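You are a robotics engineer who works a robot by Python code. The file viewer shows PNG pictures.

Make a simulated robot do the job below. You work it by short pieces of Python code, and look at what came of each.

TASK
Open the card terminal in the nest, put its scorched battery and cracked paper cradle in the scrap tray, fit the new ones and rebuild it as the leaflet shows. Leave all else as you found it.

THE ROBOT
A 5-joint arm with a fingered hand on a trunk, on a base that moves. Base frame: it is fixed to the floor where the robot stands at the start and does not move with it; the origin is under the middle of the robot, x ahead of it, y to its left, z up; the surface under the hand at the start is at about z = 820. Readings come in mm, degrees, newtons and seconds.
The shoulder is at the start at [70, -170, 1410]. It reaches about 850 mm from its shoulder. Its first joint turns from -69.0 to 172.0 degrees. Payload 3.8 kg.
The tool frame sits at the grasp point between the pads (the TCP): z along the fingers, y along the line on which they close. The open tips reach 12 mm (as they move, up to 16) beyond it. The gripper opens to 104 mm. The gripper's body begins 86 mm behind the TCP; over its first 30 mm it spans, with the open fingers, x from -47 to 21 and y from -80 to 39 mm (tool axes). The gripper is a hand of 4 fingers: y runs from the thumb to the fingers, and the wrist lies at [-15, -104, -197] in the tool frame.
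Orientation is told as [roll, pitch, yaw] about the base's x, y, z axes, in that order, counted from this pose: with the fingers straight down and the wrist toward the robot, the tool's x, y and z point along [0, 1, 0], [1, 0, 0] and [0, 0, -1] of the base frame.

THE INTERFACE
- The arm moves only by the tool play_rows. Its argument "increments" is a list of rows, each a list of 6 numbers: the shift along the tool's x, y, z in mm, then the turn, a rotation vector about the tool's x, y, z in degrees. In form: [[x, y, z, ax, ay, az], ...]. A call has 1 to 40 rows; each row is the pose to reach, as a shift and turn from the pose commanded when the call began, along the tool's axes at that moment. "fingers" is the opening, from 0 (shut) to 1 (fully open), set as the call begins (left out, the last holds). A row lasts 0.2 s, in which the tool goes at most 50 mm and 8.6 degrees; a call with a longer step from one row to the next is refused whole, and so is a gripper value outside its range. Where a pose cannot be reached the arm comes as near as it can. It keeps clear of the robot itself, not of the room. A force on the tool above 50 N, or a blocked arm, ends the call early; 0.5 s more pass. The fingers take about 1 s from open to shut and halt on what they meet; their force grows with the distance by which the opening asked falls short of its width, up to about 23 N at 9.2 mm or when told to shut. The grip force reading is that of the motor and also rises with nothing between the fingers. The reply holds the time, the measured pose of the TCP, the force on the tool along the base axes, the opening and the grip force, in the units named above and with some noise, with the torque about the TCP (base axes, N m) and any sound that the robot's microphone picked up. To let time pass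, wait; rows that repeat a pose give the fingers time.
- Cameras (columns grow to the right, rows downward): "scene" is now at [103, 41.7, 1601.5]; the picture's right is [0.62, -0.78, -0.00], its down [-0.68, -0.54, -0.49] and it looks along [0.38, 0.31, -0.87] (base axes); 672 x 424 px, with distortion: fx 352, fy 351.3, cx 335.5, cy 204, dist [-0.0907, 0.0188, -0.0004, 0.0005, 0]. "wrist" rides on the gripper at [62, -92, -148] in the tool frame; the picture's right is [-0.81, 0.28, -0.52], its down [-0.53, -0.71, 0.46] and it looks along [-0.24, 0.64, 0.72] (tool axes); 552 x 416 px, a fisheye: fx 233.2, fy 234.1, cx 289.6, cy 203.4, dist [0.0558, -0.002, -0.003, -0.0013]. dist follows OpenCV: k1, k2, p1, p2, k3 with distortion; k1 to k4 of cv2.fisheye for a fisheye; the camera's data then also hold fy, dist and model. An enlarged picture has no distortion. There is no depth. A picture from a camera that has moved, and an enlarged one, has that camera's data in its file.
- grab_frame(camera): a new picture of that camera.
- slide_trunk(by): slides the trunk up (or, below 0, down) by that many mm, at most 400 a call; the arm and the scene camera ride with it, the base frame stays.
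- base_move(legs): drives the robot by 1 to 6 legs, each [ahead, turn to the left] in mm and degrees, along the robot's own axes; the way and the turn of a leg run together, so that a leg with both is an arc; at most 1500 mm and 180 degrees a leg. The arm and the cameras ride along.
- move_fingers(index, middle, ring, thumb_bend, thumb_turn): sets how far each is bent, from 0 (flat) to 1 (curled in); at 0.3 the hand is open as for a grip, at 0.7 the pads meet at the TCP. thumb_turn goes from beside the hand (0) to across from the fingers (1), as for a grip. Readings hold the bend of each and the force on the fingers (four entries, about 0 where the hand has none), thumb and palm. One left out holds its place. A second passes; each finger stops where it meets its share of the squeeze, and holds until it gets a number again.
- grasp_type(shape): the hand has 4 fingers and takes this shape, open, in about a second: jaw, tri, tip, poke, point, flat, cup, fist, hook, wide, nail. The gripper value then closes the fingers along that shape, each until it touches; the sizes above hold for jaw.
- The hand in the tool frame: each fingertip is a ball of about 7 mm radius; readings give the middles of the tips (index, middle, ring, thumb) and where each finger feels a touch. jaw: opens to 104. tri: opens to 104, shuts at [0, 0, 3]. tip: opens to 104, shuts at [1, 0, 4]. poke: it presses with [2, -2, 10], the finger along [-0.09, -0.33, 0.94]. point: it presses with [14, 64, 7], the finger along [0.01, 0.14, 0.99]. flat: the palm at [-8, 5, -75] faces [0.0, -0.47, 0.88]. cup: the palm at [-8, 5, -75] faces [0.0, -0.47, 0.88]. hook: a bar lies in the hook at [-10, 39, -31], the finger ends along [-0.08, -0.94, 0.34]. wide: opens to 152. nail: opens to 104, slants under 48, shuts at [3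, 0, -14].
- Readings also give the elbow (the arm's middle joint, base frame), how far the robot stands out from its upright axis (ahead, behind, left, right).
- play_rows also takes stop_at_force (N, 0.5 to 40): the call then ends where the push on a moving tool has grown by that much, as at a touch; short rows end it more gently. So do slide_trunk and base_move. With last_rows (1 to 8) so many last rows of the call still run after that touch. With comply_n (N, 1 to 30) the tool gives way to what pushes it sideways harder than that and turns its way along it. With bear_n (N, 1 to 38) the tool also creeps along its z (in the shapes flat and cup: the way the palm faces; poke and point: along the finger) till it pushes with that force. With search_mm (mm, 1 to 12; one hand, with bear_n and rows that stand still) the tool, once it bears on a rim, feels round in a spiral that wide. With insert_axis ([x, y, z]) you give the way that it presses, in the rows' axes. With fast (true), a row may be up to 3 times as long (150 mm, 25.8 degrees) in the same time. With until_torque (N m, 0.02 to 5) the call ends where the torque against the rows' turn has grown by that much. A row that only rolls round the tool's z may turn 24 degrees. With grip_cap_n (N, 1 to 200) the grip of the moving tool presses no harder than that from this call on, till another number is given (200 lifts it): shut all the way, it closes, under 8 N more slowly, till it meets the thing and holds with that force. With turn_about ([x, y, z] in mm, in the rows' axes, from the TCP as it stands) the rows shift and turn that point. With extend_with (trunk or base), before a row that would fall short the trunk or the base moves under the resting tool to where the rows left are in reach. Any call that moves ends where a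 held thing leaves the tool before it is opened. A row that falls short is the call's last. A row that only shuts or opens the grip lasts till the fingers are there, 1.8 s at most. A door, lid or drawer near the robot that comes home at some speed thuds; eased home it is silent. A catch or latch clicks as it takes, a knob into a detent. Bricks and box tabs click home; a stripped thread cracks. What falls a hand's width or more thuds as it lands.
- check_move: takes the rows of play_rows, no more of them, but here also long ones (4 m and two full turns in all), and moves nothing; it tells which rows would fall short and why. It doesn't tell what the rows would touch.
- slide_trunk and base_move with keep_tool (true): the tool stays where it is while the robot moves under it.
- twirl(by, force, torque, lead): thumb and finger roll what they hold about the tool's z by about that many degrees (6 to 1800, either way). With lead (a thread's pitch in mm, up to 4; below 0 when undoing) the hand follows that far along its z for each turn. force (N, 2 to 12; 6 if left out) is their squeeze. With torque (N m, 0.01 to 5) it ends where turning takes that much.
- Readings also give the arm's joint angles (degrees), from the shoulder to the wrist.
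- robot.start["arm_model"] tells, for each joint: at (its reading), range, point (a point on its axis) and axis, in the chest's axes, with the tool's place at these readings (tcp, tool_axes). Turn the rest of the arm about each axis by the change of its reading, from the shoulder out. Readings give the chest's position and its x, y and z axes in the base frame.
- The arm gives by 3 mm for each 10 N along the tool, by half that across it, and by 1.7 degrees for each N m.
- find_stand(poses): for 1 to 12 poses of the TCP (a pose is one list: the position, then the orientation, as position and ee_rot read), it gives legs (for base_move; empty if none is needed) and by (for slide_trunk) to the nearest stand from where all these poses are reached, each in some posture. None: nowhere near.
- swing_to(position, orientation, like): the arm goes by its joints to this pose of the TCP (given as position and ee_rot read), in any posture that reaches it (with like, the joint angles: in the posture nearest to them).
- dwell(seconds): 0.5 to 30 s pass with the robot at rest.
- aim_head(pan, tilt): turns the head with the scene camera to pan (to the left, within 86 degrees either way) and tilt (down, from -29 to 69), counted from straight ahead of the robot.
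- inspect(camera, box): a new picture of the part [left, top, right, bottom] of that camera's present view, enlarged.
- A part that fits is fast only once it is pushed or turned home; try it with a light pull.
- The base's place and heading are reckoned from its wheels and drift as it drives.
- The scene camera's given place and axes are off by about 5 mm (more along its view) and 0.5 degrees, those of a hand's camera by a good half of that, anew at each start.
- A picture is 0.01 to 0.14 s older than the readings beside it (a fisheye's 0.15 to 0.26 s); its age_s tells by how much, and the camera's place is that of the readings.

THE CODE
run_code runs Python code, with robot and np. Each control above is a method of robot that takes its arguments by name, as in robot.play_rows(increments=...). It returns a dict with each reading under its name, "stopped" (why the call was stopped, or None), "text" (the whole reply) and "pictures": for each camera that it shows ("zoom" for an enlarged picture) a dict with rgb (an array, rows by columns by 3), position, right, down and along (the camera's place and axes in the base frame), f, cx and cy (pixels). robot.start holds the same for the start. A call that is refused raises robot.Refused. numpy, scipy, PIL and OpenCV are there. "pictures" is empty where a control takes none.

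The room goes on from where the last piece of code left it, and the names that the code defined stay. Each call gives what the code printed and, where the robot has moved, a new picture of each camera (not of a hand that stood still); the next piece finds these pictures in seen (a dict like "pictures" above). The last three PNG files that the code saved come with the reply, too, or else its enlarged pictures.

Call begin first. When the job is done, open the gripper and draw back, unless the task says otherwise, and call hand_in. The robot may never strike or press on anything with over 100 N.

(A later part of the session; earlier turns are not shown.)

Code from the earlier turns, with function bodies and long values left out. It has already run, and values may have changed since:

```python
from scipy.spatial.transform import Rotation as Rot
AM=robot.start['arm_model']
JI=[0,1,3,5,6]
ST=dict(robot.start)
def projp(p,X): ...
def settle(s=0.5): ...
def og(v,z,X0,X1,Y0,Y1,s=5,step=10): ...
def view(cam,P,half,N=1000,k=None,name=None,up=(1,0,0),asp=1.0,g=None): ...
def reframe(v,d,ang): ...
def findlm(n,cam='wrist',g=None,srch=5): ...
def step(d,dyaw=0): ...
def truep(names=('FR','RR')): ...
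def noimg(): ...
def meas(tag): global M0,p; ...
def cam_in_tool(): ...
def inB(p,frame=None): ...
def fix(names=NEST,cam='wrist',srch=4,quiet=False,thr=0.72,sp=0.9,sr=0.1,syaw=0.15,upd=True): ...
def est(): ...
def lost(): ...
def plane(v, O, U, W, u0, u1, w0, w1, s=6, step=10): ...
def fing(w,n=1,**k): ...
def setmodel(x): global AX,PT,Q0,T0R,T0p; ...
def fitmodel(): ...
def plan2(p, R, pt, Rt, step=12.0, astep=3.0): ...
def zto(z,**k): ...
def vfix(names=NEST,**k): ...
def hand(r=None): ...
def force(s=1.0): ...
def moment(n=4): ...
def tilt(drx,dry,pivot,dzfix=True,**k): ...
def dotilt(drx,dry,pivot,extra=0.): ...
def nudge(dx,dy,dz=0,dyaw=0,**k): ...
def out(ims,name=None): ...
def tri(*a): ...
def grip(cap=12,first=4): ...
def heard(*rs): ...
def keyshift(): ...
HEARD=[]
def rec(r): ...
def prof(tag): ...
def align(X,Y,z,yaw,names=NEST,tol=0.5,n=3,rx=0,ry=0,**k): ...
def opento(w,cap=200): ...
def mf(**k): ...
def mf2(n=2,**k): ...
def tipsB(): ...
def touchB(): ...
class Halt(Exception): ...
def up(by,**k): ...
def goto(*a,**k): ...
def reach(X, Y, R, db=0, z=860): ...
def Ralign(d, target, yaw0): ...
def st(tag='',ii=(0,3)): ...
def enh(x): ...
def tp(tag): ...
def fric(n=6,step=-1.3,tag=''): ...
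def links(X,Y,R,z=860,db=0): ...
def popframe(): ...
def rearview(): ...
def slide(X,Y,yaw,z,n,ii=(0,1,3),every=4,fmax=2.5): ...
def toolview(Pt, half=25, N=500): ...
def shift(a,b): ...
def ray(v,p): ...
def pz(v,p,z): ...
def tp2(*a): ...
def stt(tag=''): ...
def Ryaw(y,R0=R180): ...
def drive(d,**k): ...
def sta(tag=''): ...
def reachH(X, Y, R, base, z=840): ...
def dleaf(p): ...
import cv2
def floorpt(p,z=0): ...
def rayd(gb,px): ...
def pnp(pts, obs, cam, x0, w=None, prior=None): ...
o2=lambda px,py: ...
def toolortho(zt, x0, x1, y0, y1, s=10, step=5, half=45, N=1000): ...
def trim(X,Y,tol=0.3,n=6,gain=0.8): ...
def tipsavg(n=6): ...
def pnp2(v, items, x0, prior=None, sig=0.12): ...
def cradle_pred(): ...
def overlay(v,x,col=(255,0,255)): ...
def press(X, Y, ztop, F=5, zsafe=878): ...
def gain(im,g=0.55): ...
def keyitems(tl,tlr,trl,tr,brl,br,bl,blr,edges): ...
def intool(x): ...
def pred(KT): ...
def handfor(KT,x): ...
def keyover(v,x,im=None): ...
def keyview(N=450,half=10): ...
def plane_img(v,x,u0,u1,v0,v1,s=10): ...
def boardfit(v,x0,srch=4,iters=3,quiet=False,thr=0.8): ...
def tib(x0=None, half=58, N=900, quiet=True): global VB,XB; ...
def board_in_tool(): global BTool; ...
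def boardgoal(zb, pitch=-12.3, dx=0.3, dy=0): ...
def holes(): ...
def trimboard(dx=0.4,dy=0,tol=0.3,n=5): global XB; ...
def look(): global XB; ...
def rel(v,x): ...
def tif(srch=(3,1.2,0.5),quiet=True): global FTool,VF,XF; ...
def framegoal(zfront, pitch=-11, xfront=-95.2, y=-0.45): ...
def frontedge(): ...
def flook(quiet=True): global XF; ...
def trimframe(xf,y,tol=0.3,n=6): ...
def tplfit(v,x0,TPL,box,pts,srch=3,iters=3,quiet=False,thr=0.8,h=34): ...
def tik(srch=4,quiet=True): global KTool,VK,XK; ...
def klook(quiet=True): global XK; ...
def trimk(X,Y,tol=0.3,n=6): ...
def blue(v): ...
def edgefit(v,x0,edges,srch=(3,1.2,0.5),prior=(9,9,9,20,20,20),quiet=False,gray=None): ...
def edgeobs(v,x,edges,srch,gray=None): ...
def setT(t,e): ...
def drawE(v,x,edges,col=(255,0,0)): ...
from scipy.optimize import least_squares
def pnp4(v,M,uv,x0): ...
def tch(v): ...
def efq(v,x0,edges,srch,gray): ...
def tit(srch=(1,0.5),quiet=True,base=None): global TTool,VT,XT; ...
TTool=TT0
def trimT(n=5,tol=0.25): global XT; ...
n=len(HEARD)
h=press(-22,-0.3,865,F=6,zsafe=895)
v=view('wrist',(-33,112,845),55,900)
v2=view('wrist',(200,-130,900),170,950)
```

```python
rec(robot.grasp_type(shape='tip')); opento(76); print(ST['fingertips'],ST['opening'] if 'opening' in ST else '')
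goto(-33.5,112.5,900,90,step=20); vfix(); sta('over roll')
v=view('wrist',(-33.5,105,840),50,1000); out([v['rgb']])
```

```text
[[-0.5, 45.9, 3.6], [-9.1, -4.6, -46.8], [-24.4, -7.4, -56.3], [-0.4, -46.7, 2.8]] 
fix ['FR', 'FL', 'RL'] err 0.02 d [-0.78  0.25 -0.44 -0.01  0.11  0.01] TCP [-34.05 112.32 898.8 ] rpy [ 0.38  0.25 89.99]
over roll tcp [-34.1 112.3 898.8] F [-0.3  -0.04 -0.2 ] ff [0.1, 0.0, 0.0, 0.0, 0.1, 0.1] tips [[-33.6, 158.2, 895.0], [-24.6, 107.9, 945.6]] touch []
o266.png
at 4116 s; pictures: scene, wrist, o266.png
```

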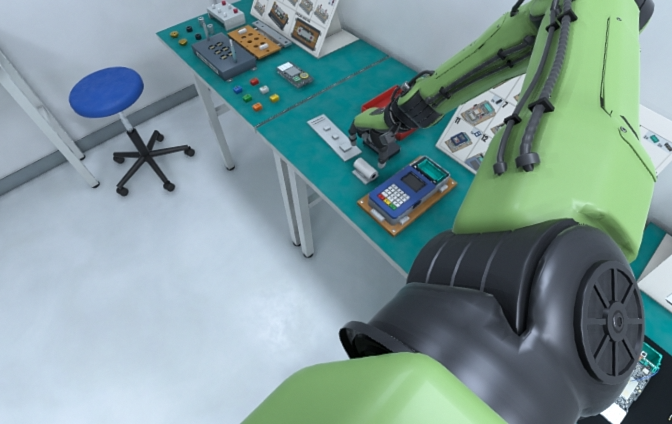

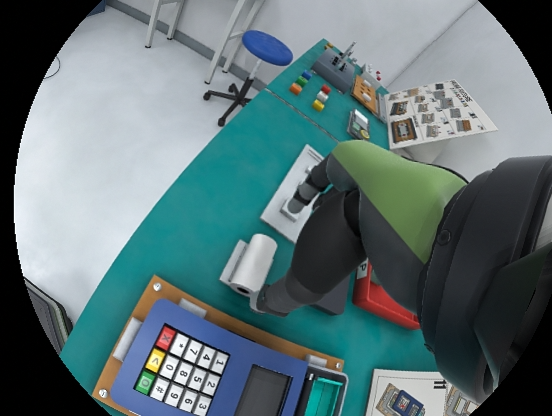

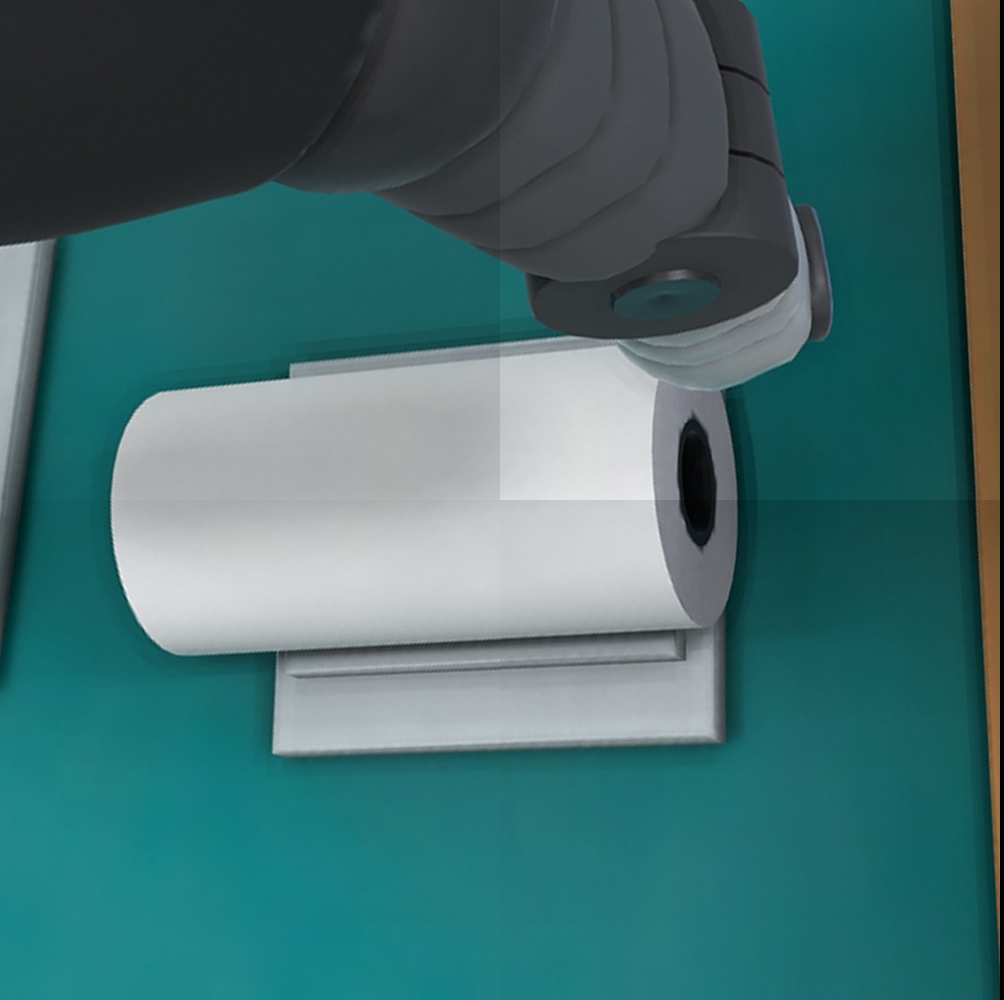

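```python
from scipy.ndimage import map_coordinates, gaussian_filter
def rollpts(v,x,L=57.3,r=14.0,fix=None):
    # x: centre X,Y,z, tilt (about X), yaw
    Q=Rot.from_euler('xz',[x[3],x[4]],degrees=True).as_matrix(); c=np.array(x[:3]); cam=Q.T@(np.array(v['position'])-c)
    a0=np.arctan2(cam[2],cam[0]); da=np.arccos(r/np.hypot(cam[0],cam[2])); P=[]; Tn=[]
    for s in (-1,1):
        for y in np.linspace(-L/2+2,L/2-2,18): a=a0+s*da; P.append([r*np.cos(a),y,r*np.sin(a)]); Tn.append([0,1,0])
    for a in np.linspace(0,2*np.pi,40,endpoint=False): P.append([r*np.cos(a),-L/2,r*np.sin(a)]); Tn.append([-np.sin(a),0,np.cos(a)])
    for a in a0+np.linspace(-da,da,22)[1:-1]: P.append([r*np.cos(a),L/2,r*np.sin(a)]); Tn.append([-np.sin(a),0,np.cos(a)])
    P=c+np.array(P)@Q.T; Tn=np.array(Tn)@Q.T; uv=projp(v,P); t=projp(v,P+Tn*0.1)-uv; t/=np.linalg.norm(t,axis=1)[:,None]
    return uv,np.c_[-t[:,1],t[:,0]]
def rollfit(v,x0,srch=(25,10,4),thr=4,prior=(9,9,9,9,9),quiet=False):
    g=gaussian_filter(v['rgb'][...,0].astype(float),1.2); x=np.array(x0,float)
    for sr in srch:
        uv,n=rollpts(v,x); s=np.arange(-sr,sr+.01,.25); pts=uv[:,None]+n[:,None]*s[None,:,None]
        pr=map_coordinates(g,[pts[...,1],pts[...,0]],order=1,mode='nearest'); gr=np.abs(np.gradient(pr,.25,axis=1)); k=gr.argmax(1); ok=(gr.max(1)>thr)&(k>0)&(k<len(s)-1)
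        ob=uv+n*s[k][:,None]
        def res(y):
            u,m=rollpts(v,y); return np.r_[((u-ob)*m).sum(1)[ok],(y-np.array(x0))/np.array(prior)]
        r=least_squares(res,x,loss='cauchy',f_scale=1+sr/8); x=r.x
    e=np.abs(r.fun[:-5])
    if not quiet: print('roll',x.round(2),'inl %d/%d'%((e<1.5).sum(),len(e)),'med %.2f'%np.median(e))
    return x
def drawR(v,x):
    im=v['rgb'].copy()
    for p in rollpts(v,x)[0]: cv2.circle(im,tuple(int(round(a*16)) for a in p),24,(255,0,0),-1,cv2.LINE_AA,4)
    return im
XR=rollfit(v,[-33.5,112.5,836.6,0,0]); out([drawR(v,XR)])
```

```text
roll [-32.98 113.27 839.27  -0.08  -1.13] inl 83/83 med 0.39
o267.png
at 4116 s; pictures: o267.png
```

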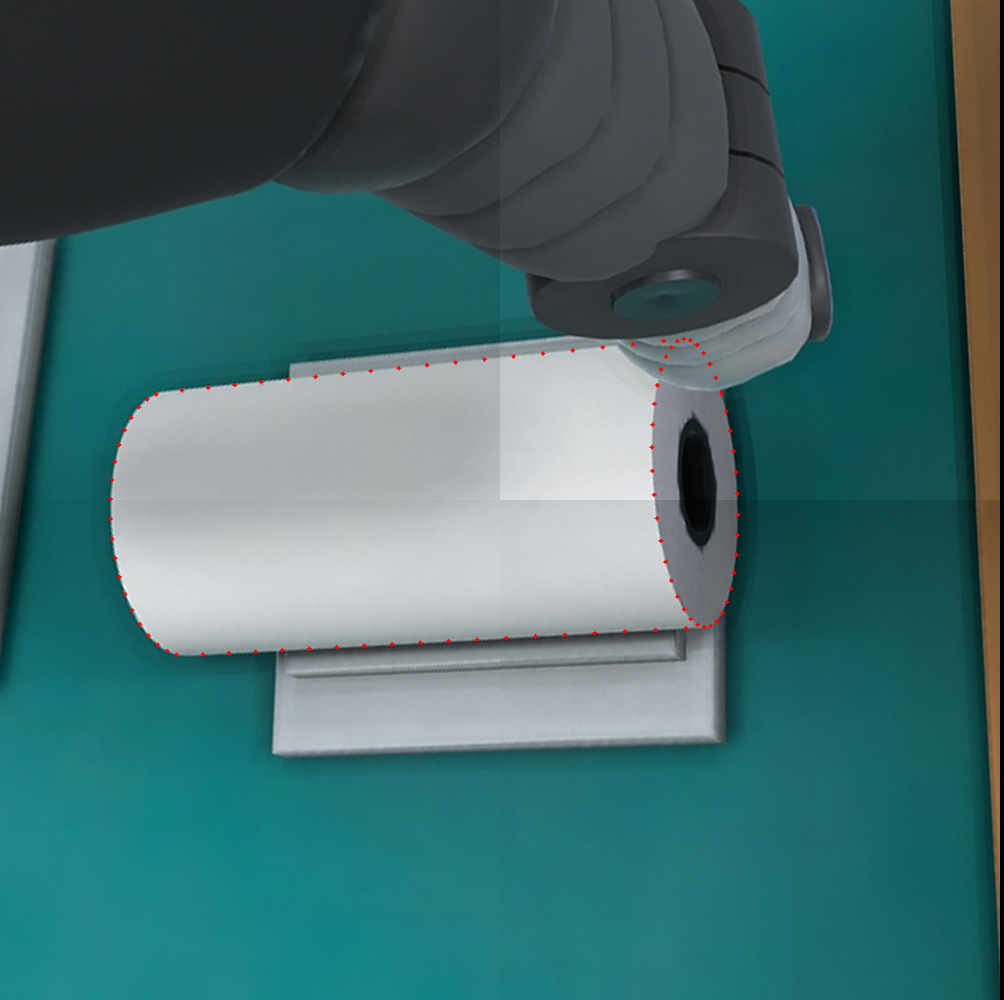

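```python
vA=v
goto(-20,30,900,90,step=20); vfix(); vB=view('wrist',(-33,108,840),45,1000); xb=rollfit(vB,XR)
def raytri(o1,p1,o2,p2):
    d1=(p1-o1)/np.linalg.norm(p1-o1); d2=(p2-o2)/np.linalg.norm(p2-o2); s=np.linalg.lstsq(np.c_[d1,-d2],o2-o1,rcond=None)[0]; return o1+s[0]*d1,o2+s[1]*d2
print(raytri(vA['position'],XR[:3],vB['position'],xb[:3]))
goto(-33,113,880,90,step=20); vfix(); out([drawR(vB,xb)])
```

```text
fix ['FR', 'RR', 'FL'] err 0.02 d [ 0.71  1.28 -0.67  0.03 -0.04 -0.01] TCP [-19.26  30.69 900.42] rpy [-0.28 -0.35 90.13]
roll [-33.08 113.22 839.17   0.06  -1.16] inl 91/93 med 0.26
(array([-32.92, 113.36, 839.08]), array([-33.05, 113.34, 839.03]))
fix ['FR', 'FL', 'RL'] err 0.04 d [ 1.14  1.03 -0.19  0.02  0.03  0.09] TCP [-33.96 112.76 879.28] rpy [ 0.03  0.4  90.01]
o268.png
at 4124 s; pictures: scene, wrist, o268.png
```

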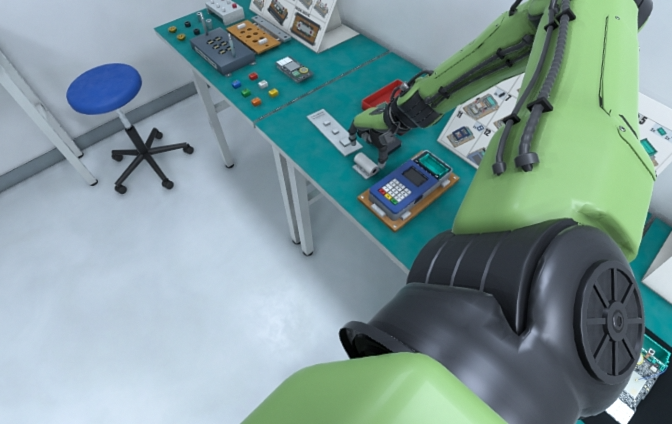

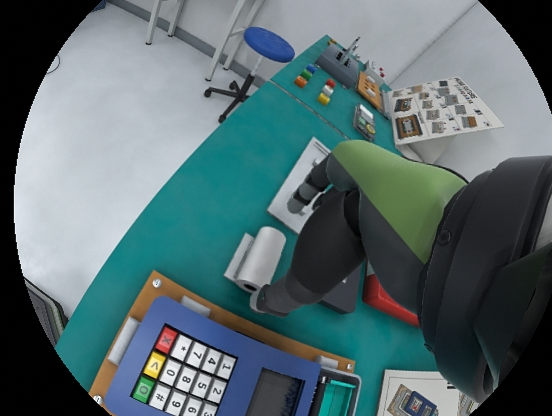

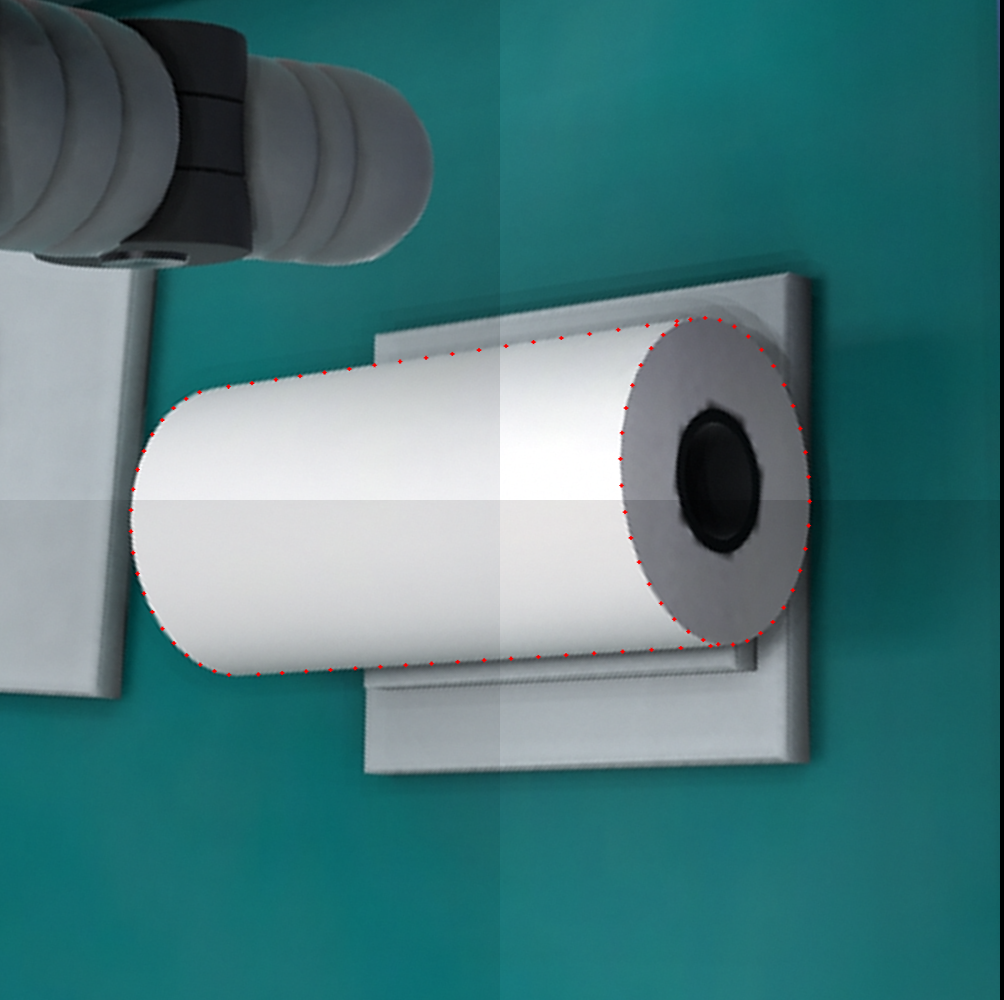

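```python
opento(70); print(ST['fingertips'])
goto(-33.3,113,868,88.85); vfix(); trim(-33.3,113,tol=0.5)
zto(852.6,stop_at_force=1.5); vfix(); sta('at roll'); print(ST['fingertips'])
v=view('wrist',(-33,110,845),50,1000); XR=rollfit(v,XR); out([drawR(v,XR)])
```

```text
[[0.3, 41.4, 3.7], [-9.1, -4.6, -46.8], [-24.4, -7.4, -56.3], [-0.3, -43.2, 2.7]]
fix ['FR', 'FL', 'RL'] err 0.01 d [-0.53  0.34  0.27  0.02  0.    0.08] TCP [-33.46 112.97 867.86] rpy [-0.13  0.17 88.7 ]
trim [-33.46 112.97 867.86] [-0.13  0.17 88.7 ] steps 0
fix ['FL', 'RL'] err 0.00 d [-0.17 -0.32 -0.41 -0.01  0.02  0.01] TCP [-33.33 112.67 852.78] rpy [-0.25  0.24 88.66]
at roll tcp [-33.3 112.7 852.8] F [-0.1  -0.08 -0.06] ff [0.0, 0.0, 0.0, 0.0, 0.0, 0.1] tips [[-32.6, 154.1, 848.9], [-24.5, 108.1, 899.6]] touch []
[[0.3, 41.4, 3.7], [-9.1, -4.6, -46.8], [-24.4, -7.4, -56.3], [-0.3, -43.2, 2.7]]
roll [-33.12 113.11 839.12  -0.22  -1.36] inl 74/78 med 0.47
o269.png
at 4130 s; pictures: scene, wrist, o269.png
```

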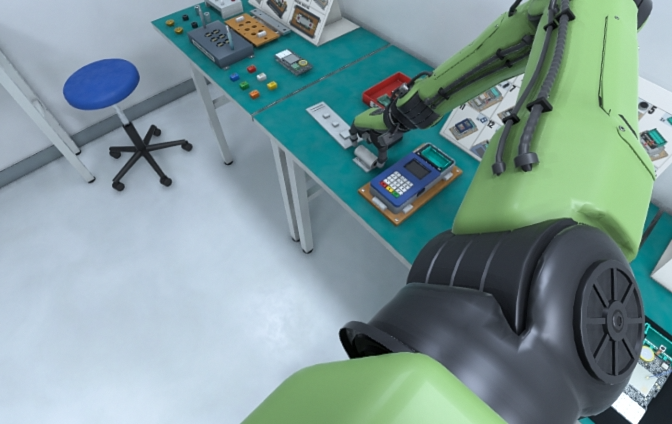

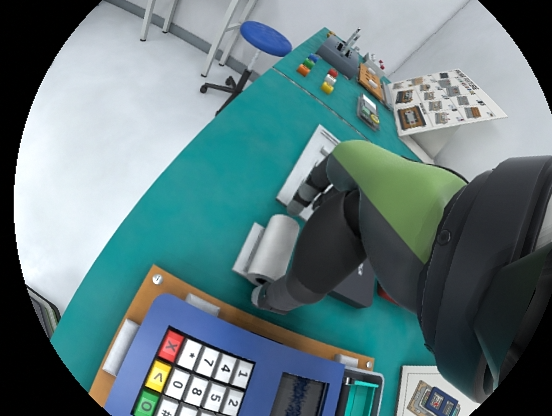

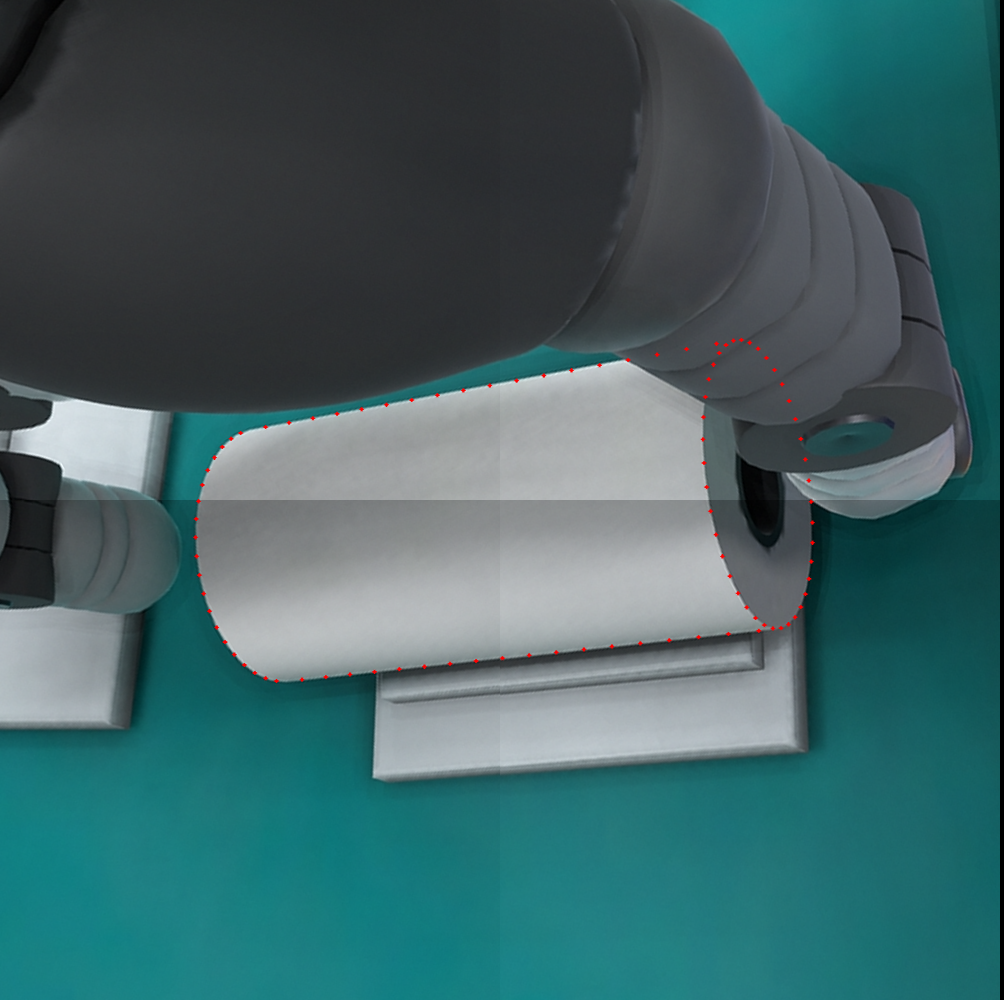

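```python
grip(cap=4,first=3); print(ST['fingertips']); sta('grip')
def rit(quiet=False,srch=(25,10,4)):
    global XR,VR,RT
    VR=view('wrist',XR[:3],50,1000); XR=rollfit(VR,XR,srch,quiet=quiet); p,R=est(); RT=(R.T@(XR[:3]-p),R.T@Rot.from_euler('xz',XR[3:],degrees=True).apply([0,1,0]))
    if not quiet: print('in tool',RT[0].round(2),RT[1].round(3))
def rpred():
    p,R=est(); a=R@RT[1]; return np.r_[p+R@RT[0],np.degrees(np.arcsin(a[2])),np.degrees(np.arctan2(-a[0],a[1]))]
rit(); up(8); vfix(); XR=rpred(); rit(); print(force(0.6)); out([drawR(VR,XR)])
```

```text
w 52.8 ff 3.6 [3.8, 0.1, 0.0, 0.1, 3.7, 0.1] tips [[-0.1, 31.9, 4.6], [-9.5, -3.4, -53.7], [-25.6, -4.9, -61.8], [-0.1, -36.2, 2.4]] F [-0.3, 0.1, 0.1] M [0.02, 0.03, -0.01]
touch [[0.4, 26.9, 4.0], None, None, [0.5, -30.0, 3.2]] F [-0.19  0.04  0.09]
[[-0.1, 31.9, 4.6], [-9.5, -3.4, -53.7], [-25.6, -4.9, -61.8], [-0.1, -36.2, 2.4]]
grip tcp [-33.3 112.7 852.8] F [ 0.19 -0.52 -0.18] ff [3.6, 0.1, 0.1, 0.0, 3.7, 0.0] tips [[-32.5, 144.5, 848.0], [-24.1, 109.3, 906.5]] touch [[-31.7, 139.1, 849.2], None, None, [-34.8, 83.3, 850.0]]
roll [-33.32 111.51 839.5    0.05  -1.19] inl 67/70 med 0.34
in tool [ 0.01 -1.11 13.29] [ 0.    1.   -0.01]
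fix ['FL', 'RL'] err 0.01 d [-0.35  0.19  0.39  0.01 -0.    0.04] TCP [-32.8  112.48 859.95] rpy [-0.12  0.05 88.68]
roll [-32.67 111.49 846.41   0.31  -1.05] inl 63/69 med 0.24
in tool [-0.13 -0.97 13.54] [ 0.01  1.   -0.01]
[-0.05 -0.08 -0.3 ]
o270.png
at 4137 s; pictures: scene, wrist, o270.png
```

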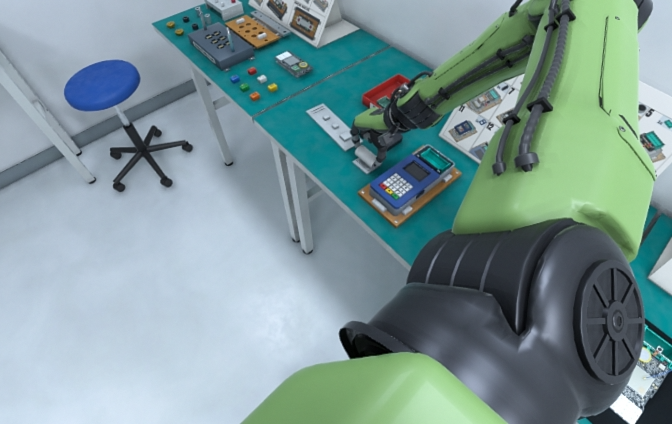

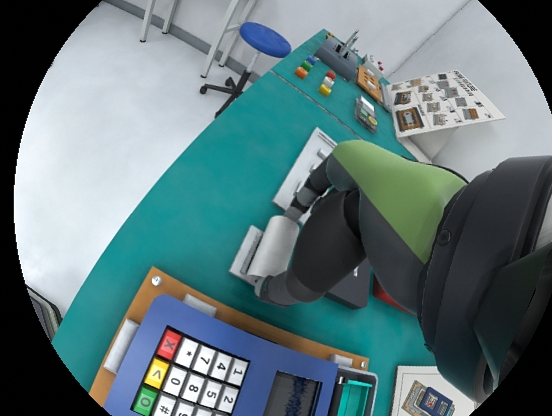

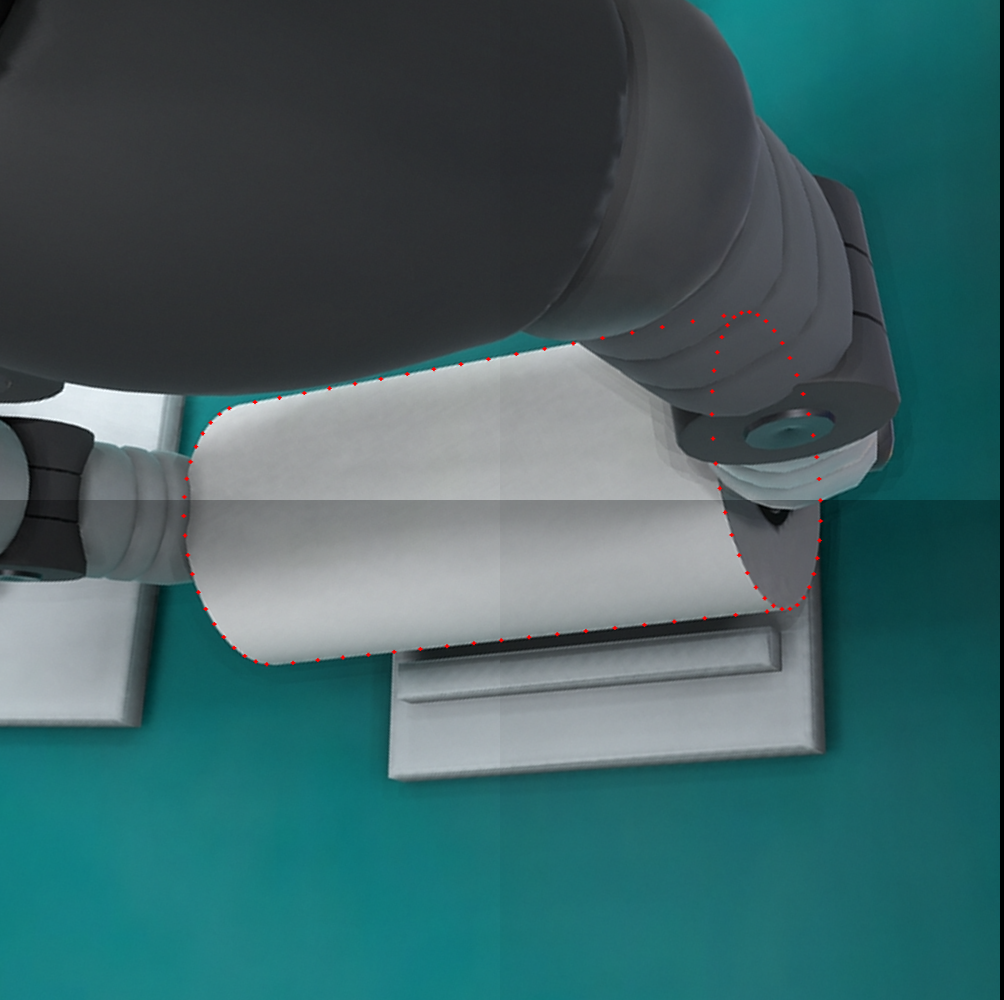

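```python
zto(905); goto(90,65,905,90,step=12); vfix(); XR=rpred(); rit()
v=view('wrist',(70,0,853),55,1200); out([og(v,854.5,35,105,-50,50,s=12,step=5)])
```

```text
fix ['FR', 'RR'] err 0.00 d [ 0.85  0.2  -0.08  0.01 -0.05 -0.03] TCP [ 89.64  65.29 905.5 ] rpy [-0.01 -0.04 90.25]
roll [ 89.72  64.3  892.05   0.33   0.59] inl 62/68 med 0.35
in tool [-0.06 -1.   13.44] [ 0.01  1.   -0.01]
o271.png
at 4142 s; pictures: scene, wrist, o271.png
```

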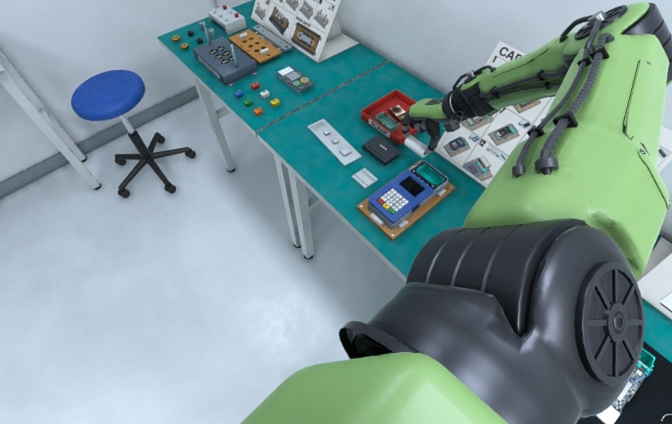

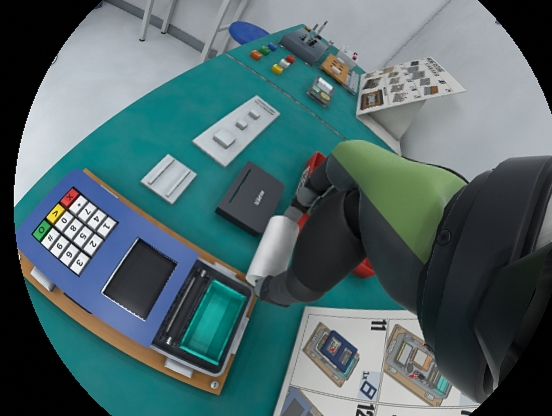

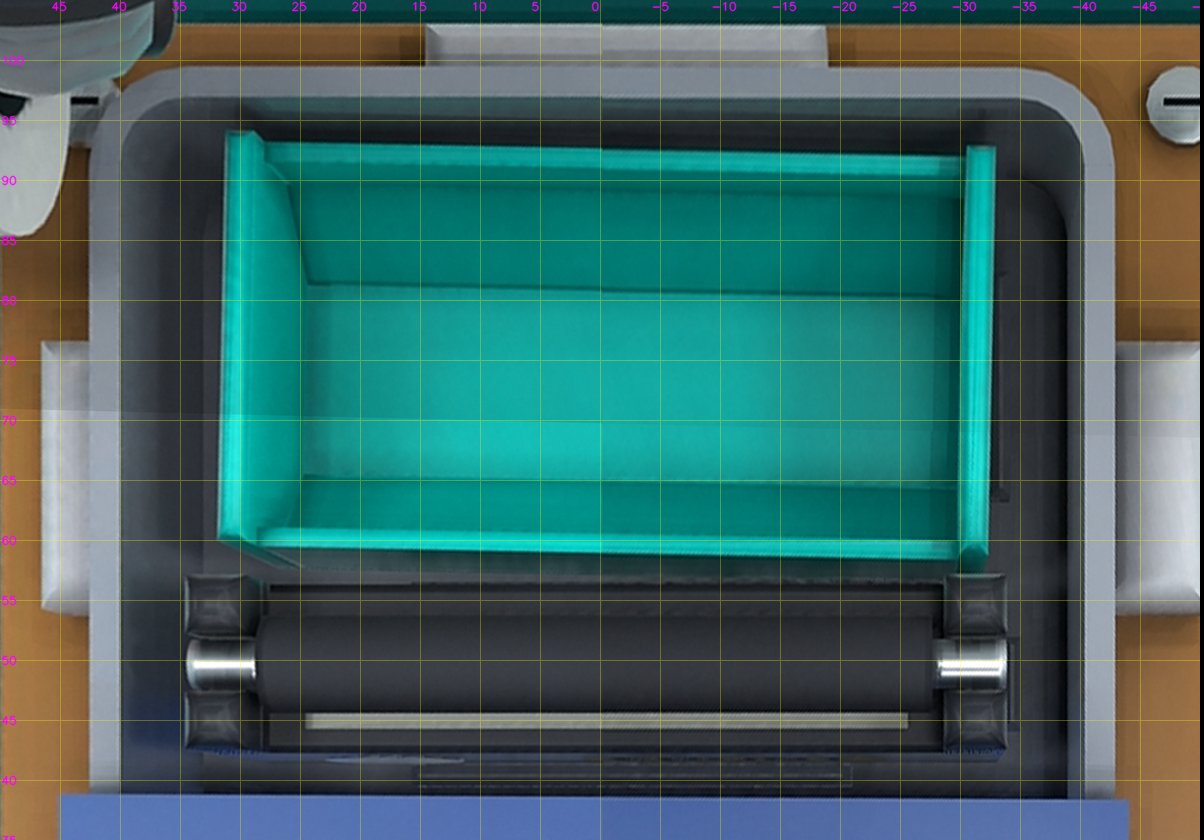

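```python
RG=np.array([76.5,-0.45]); RY=-1.1
def trimR(n=5,tol=0.3):
    global XR
    for i in range(n+1):
        vfix(quiet=True); XR=rpred(); rit(srch=(15,6,3)); d=RG-XR[:2]
        if (abs(d[0])<2*tol and abs(d[1])<tol and abs(XR[4]-RY)<0.6) or i==n: break
        nudge(d[0]*0.8,d[1]*0.8,0,(RY-XR[4])*0.8)
goto(76.4,0.5,905,88.6,step=10); vfix(); zto(886,stop_at_force=1.5); trimR(); out([drawR(VR,XR)])
```

```text
Traceback (most recent call last):
  File "code381", line 8, in <module>
    goto(76.4,0.5,905,88.6,step=10); vfix(); zto(886,stop_at_force=1.5); trimR(); out([drawR(VR,XR)])
    ~~~~^^^^^^^^^^^^^^^^^^^^^^^^^^^
  File "code77", line 10, in goto
    r=_goto(*a,**k)
  File "code33", line 39, in goto
    Rt=rpy2R([rx,ry,yaw]); rows,dz=plan2(p,R,[X,Y],Rt,step,astep)
                                   ~~~~~^^^^^^^^^^^^^^^^^^^^^^^^^
  File "code33", line 12, in plan2
    if e>0.05 or (qq<RG[:,0]+1).any() or (qq>RG[:,1]-1).any(): raise ValueError('no reach at t=%.2f q=%s e=%.2f'%(t,qq,e))
                     ~~^^^^^
IndexError: too many indices for array: array is 1-dimensional, but 2 were indexed
at 4142 s; pictures: none, as the robot has not moved
```

```python
import types
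RGOAL=np.array([76.5,-0.45])
am=robot.start['arm_model']; print(am if not isinstance(am,dict) else {k:(v if k!='joints' else v) for k,v in am.items()})
def names(c):
    s=set(c.co_names)
    for k in c.co_consts:
        if isinstance(k,types.CodeType): s|=names(k)
    return s
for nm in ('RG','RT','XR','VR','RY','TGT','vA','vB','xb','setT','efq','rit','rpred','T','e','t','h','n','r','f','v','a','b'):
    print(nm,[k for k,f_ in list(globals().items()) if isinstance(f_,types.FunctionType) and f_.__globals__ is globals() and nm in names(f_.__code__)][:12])
```

```text
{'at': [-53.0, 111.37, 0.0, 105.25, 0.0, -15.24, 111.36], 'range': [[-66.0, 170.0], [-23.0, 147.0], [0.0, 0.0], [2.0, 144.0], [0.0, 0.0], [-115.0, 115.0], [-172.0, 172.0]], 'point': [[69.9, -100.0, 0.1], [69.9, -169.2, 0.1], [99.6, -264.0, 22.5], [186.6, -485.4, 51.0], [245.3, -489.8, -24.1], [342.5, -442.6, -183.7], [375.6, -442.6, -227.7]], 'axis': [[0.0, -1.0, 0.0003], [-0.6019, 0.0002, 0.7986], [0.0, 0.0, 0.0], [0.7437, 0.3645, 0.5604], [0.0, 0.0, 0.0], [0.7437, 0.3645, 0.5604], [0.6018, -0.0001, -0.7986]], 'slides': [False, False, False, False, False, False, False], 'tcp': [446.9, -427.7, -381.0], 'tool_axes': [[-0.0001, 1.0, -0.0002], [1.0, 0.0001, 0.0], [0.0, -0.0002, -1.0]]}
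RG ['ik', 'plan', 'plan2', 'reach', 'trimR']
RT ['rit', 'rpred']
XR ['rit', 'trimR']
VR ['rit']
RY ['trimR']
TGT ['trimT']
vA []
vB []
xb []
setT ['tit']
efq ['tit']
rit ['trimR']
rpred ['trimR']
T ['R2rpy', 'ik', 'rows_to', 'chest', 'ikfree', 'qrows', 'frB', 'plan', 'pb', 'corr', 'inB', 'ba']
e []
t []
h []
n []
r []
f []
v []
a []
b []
at 4142 s; pictures: none, as the robot has not moved
```

```python
RG=np.array([AM['range'][i] for i in JI]); print(RG)
def trimR(n=5,tol=0.3):
    global XR
    for i in range(n+1):
        vfix(quiet=True); XR=rpred(); rit(srch=(15,6,3)); d=RGOAL-XR[:2]
        if (abs(d[0])<2*tol and abs(d[1])<tol and abs(XR[4]-RY)<0.6) or i==n: break
        nudge(d[0]*0.8,d[1]*0.8,0,(RY-XR[4])*0.8)
goto(76.4,0.5,905,88.6,step=10); vfix(); zto(886,stop_at_force=1.5); trimR(); out([drawR(VR,XR)])
```

```text
[[ -66.  170.]
 [ -23.  147.]
 [   2.  144.]
 [-115.  115.]
 [-172.  172.]]
fix ['FR', 'RR'] err 0.01 d [ 0.7   0.92 -0.26  0.04 -0.04 -0.07] TCP [ 74.29  -0.11 903.94] rpy [ 0.04 -0.   88.74]
roll [ 75.63  -0.43 871.99   0.08  -0.92] inl 63/64 med 0.32
in tool [-0.35 -0.47 14.2 ] [ 0.01  1.   -0.  ]
roll [ 75.23  -0.52 872.34  -0.67  -1.39] inl 64/66 med 0.28
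in tool [ 0.01 -0.54 13.76] [0.01 1.   0.01]
roll [ 76.09  -1.51 872.69  -0.6   -1.46] inl 58/64 med 0.29
in tool [ 0.06 -0.67 13.52] [0.01 1.   0.01]
roll [ 76.54  -0.33 872.     0.45  -1.88] inl 61/65 med 0.26
in tool [ 0.12 -1.   13.61] [-0.01  1.   -0.01]
roll [ 76.81  -0.33 872.73   0.38  -1.24] inl 62/64 med 0.41
in tool [ 0.06 -0.97 13.64] [-0.01  1.   -0.01]
o272.png
at 4153 s; pictures: scene, wrist, o272.png
```

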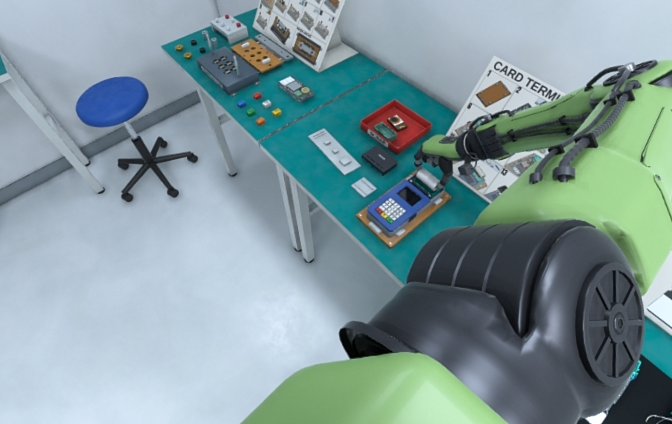

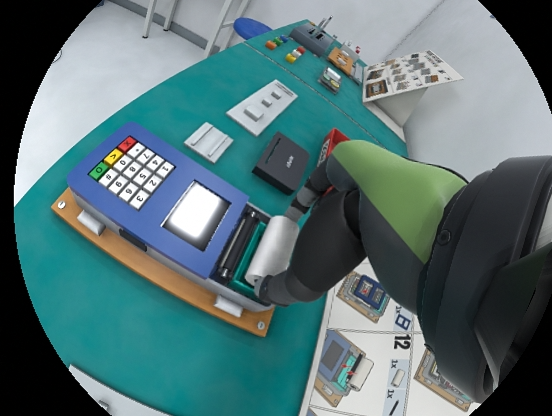

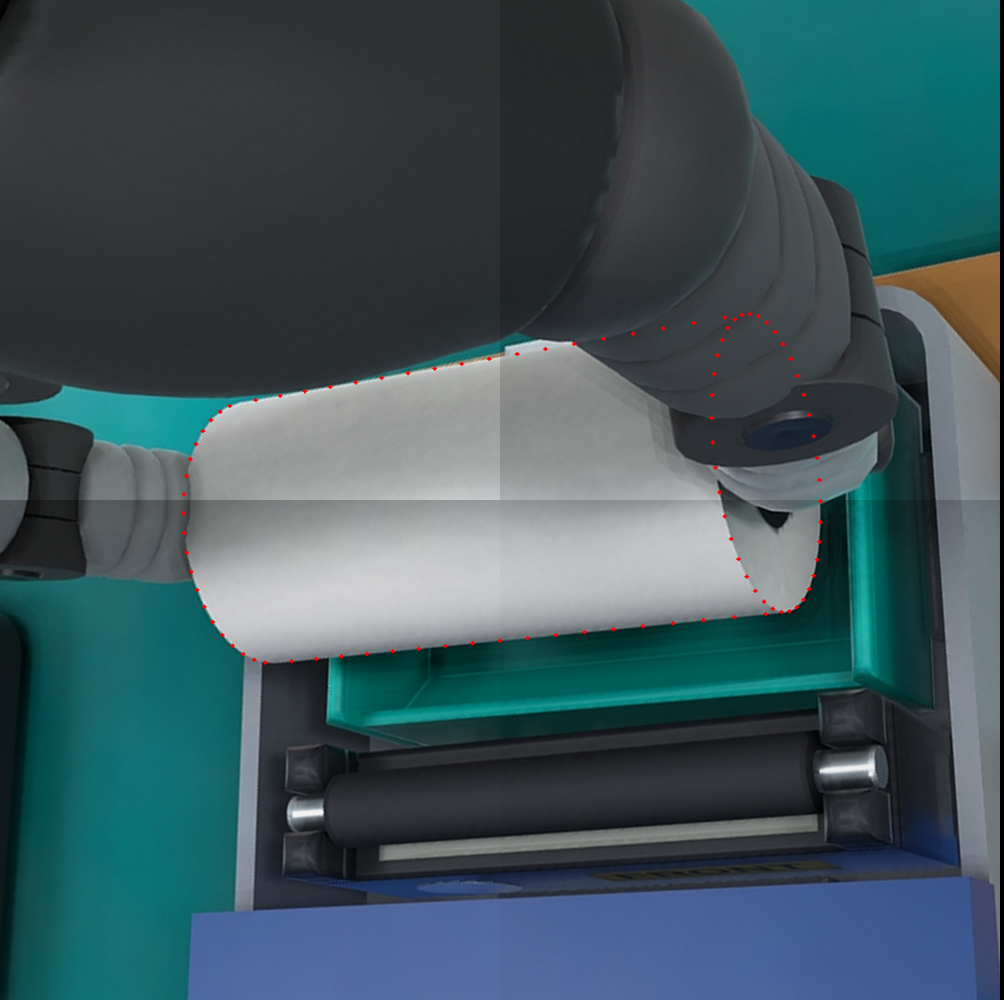

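```python
n=len(HEARD)
for d in (-7,-6,-4):
    r=up(d,stop_at_force=1.2); f=force(0.6); print(f); vfix(quiet=True); XR=rpred(); rit(srch=(15,6,3)); print(est()[0].round(1))
    if r['stopped'] or f[2]>0.5: break
print(HEARD[n:]); out([drawR(VR,XR)])
```

```text
[0.08 0.34 0.16]
roll [ 77.05  -0.98 866.07   0.57  -0.33] inl 62/64 med 0.27
in tool [-0.44 -1.12 13.47] [ 0.01  1.   -0.01]
[ 76.7   0.1 879.6]
[ 0.06 -0.21 -0.28]
roll [ 76.55  -0.9  861.36   0.15  -0.41] inl 56/62 med 0.19
in tool [-0.18 -1.52 12.86] [ 0.01  1.   -0.  ]
[ 76.4   0.6 874.2]
[-0.09  0.12 -0.21]
roll [ 76.7   -0.75 857.09  -0.32  -0.8 ] inl 60/62 med 0.24
in tool [ 0.   -1.25 12.86] [-0.    1.    0.01]
[ 76.7   0.5 869.9]
[]
o273.png
at 4159 s; pictures: scene, wrist, o273.png
```

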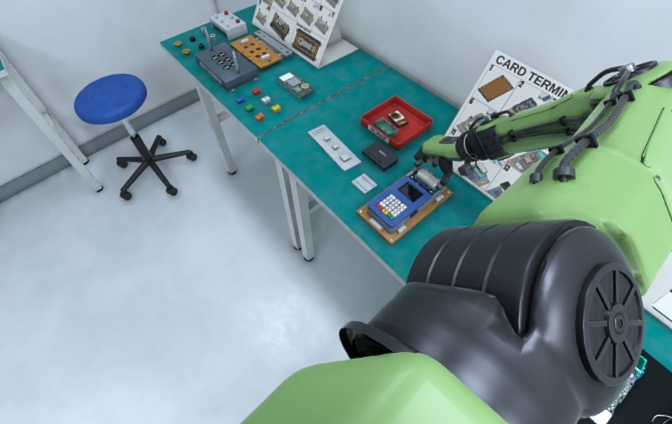

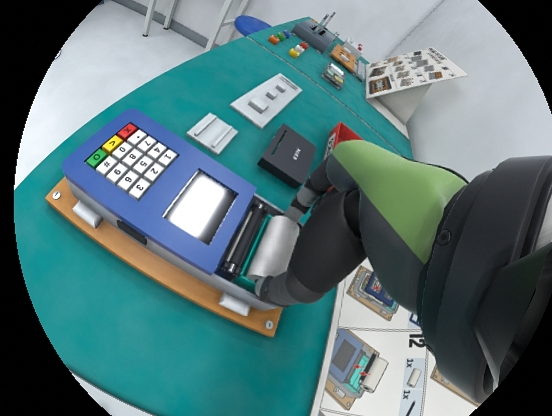

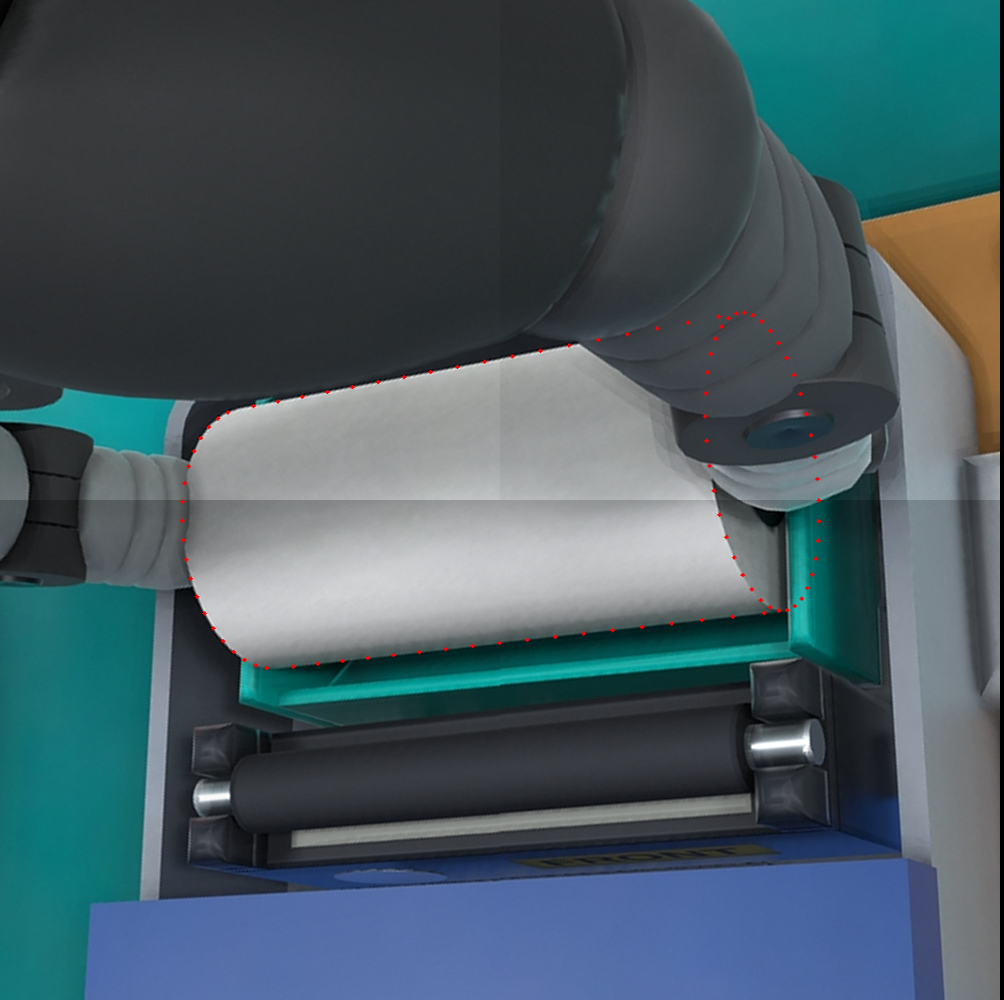

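```python
n=len(HEARD)
r=up(-1.3,stop_at_force=1.2); print(force(0.5)); opento(61); sta('open'); up(30); goto(95,65,910,90,step=12); vfix(); print(HEARD[n:])
XR=np.array([76.5,-0.45,850.5,0,-1.1]); v=view('wrist',(72,0,853),50,1000); XR=rollfit(v,XR,(15,6,3)); out([drawR(v,XR)])
```

```text
[ 0.05 -0.01 -0.02]
open tcp [ 76.7   0.5 868.6] F [-0.17 -0.15  0.02] ff [0.2, 0.0, 0.1, 0.0, 0.0, 0.0] tips [[77.0, 38.3, 864.8], [85.5, -3.9, 917.3]] touch []
fix ['FR', 'RR', 'RL'] err 0.03 d [ 0.06  1.53 -0.34  0.08 -0.06 -0.01] TCP [ 93.95  64.37 908.66] rpy [ 0.28 -0.06 90.32]
[]
roll [ 76.81   0.65 850.05   0.08  -0.57] inl 96/96 med 0.22
o274.png
at 4167 s; pictures: scene, wrist, o274.png
```

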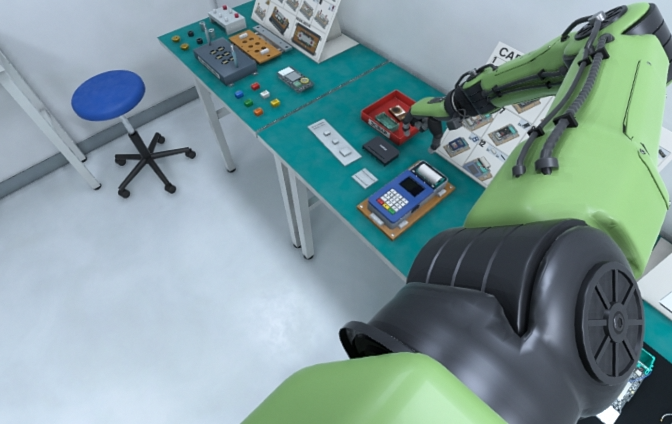

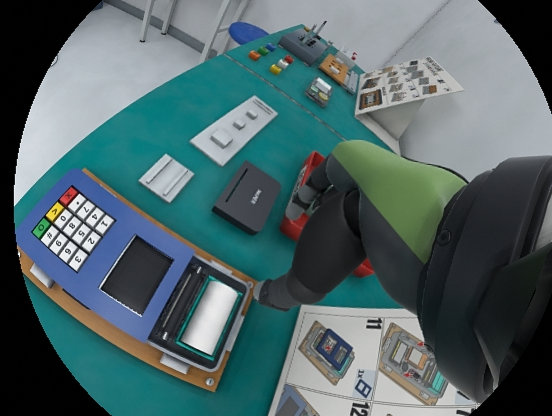

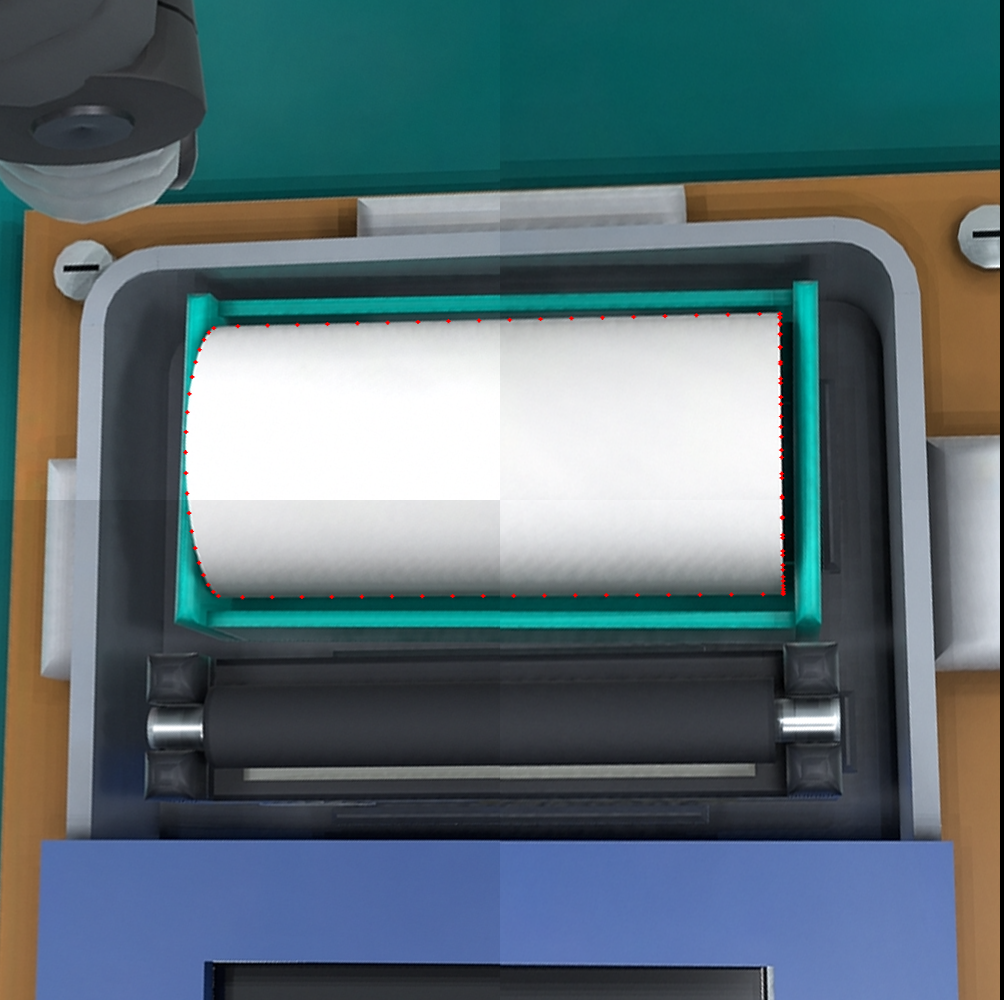

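```python
vbay=v
vc1=view('wrist',(60,149,830),60,900)
out([vc1['rgb'],og(vc1,833.5,20,100,100,200,s=9,step=10)])
out([og(vbay,857.6,30,105,-50,50,s=9,step=5),og(vbay,865.0,20,50,-50,50,s=9,step=5)])
```

```text
o275.png
o276.png
at 4167 s; pictures: o275.png, o276.png
```

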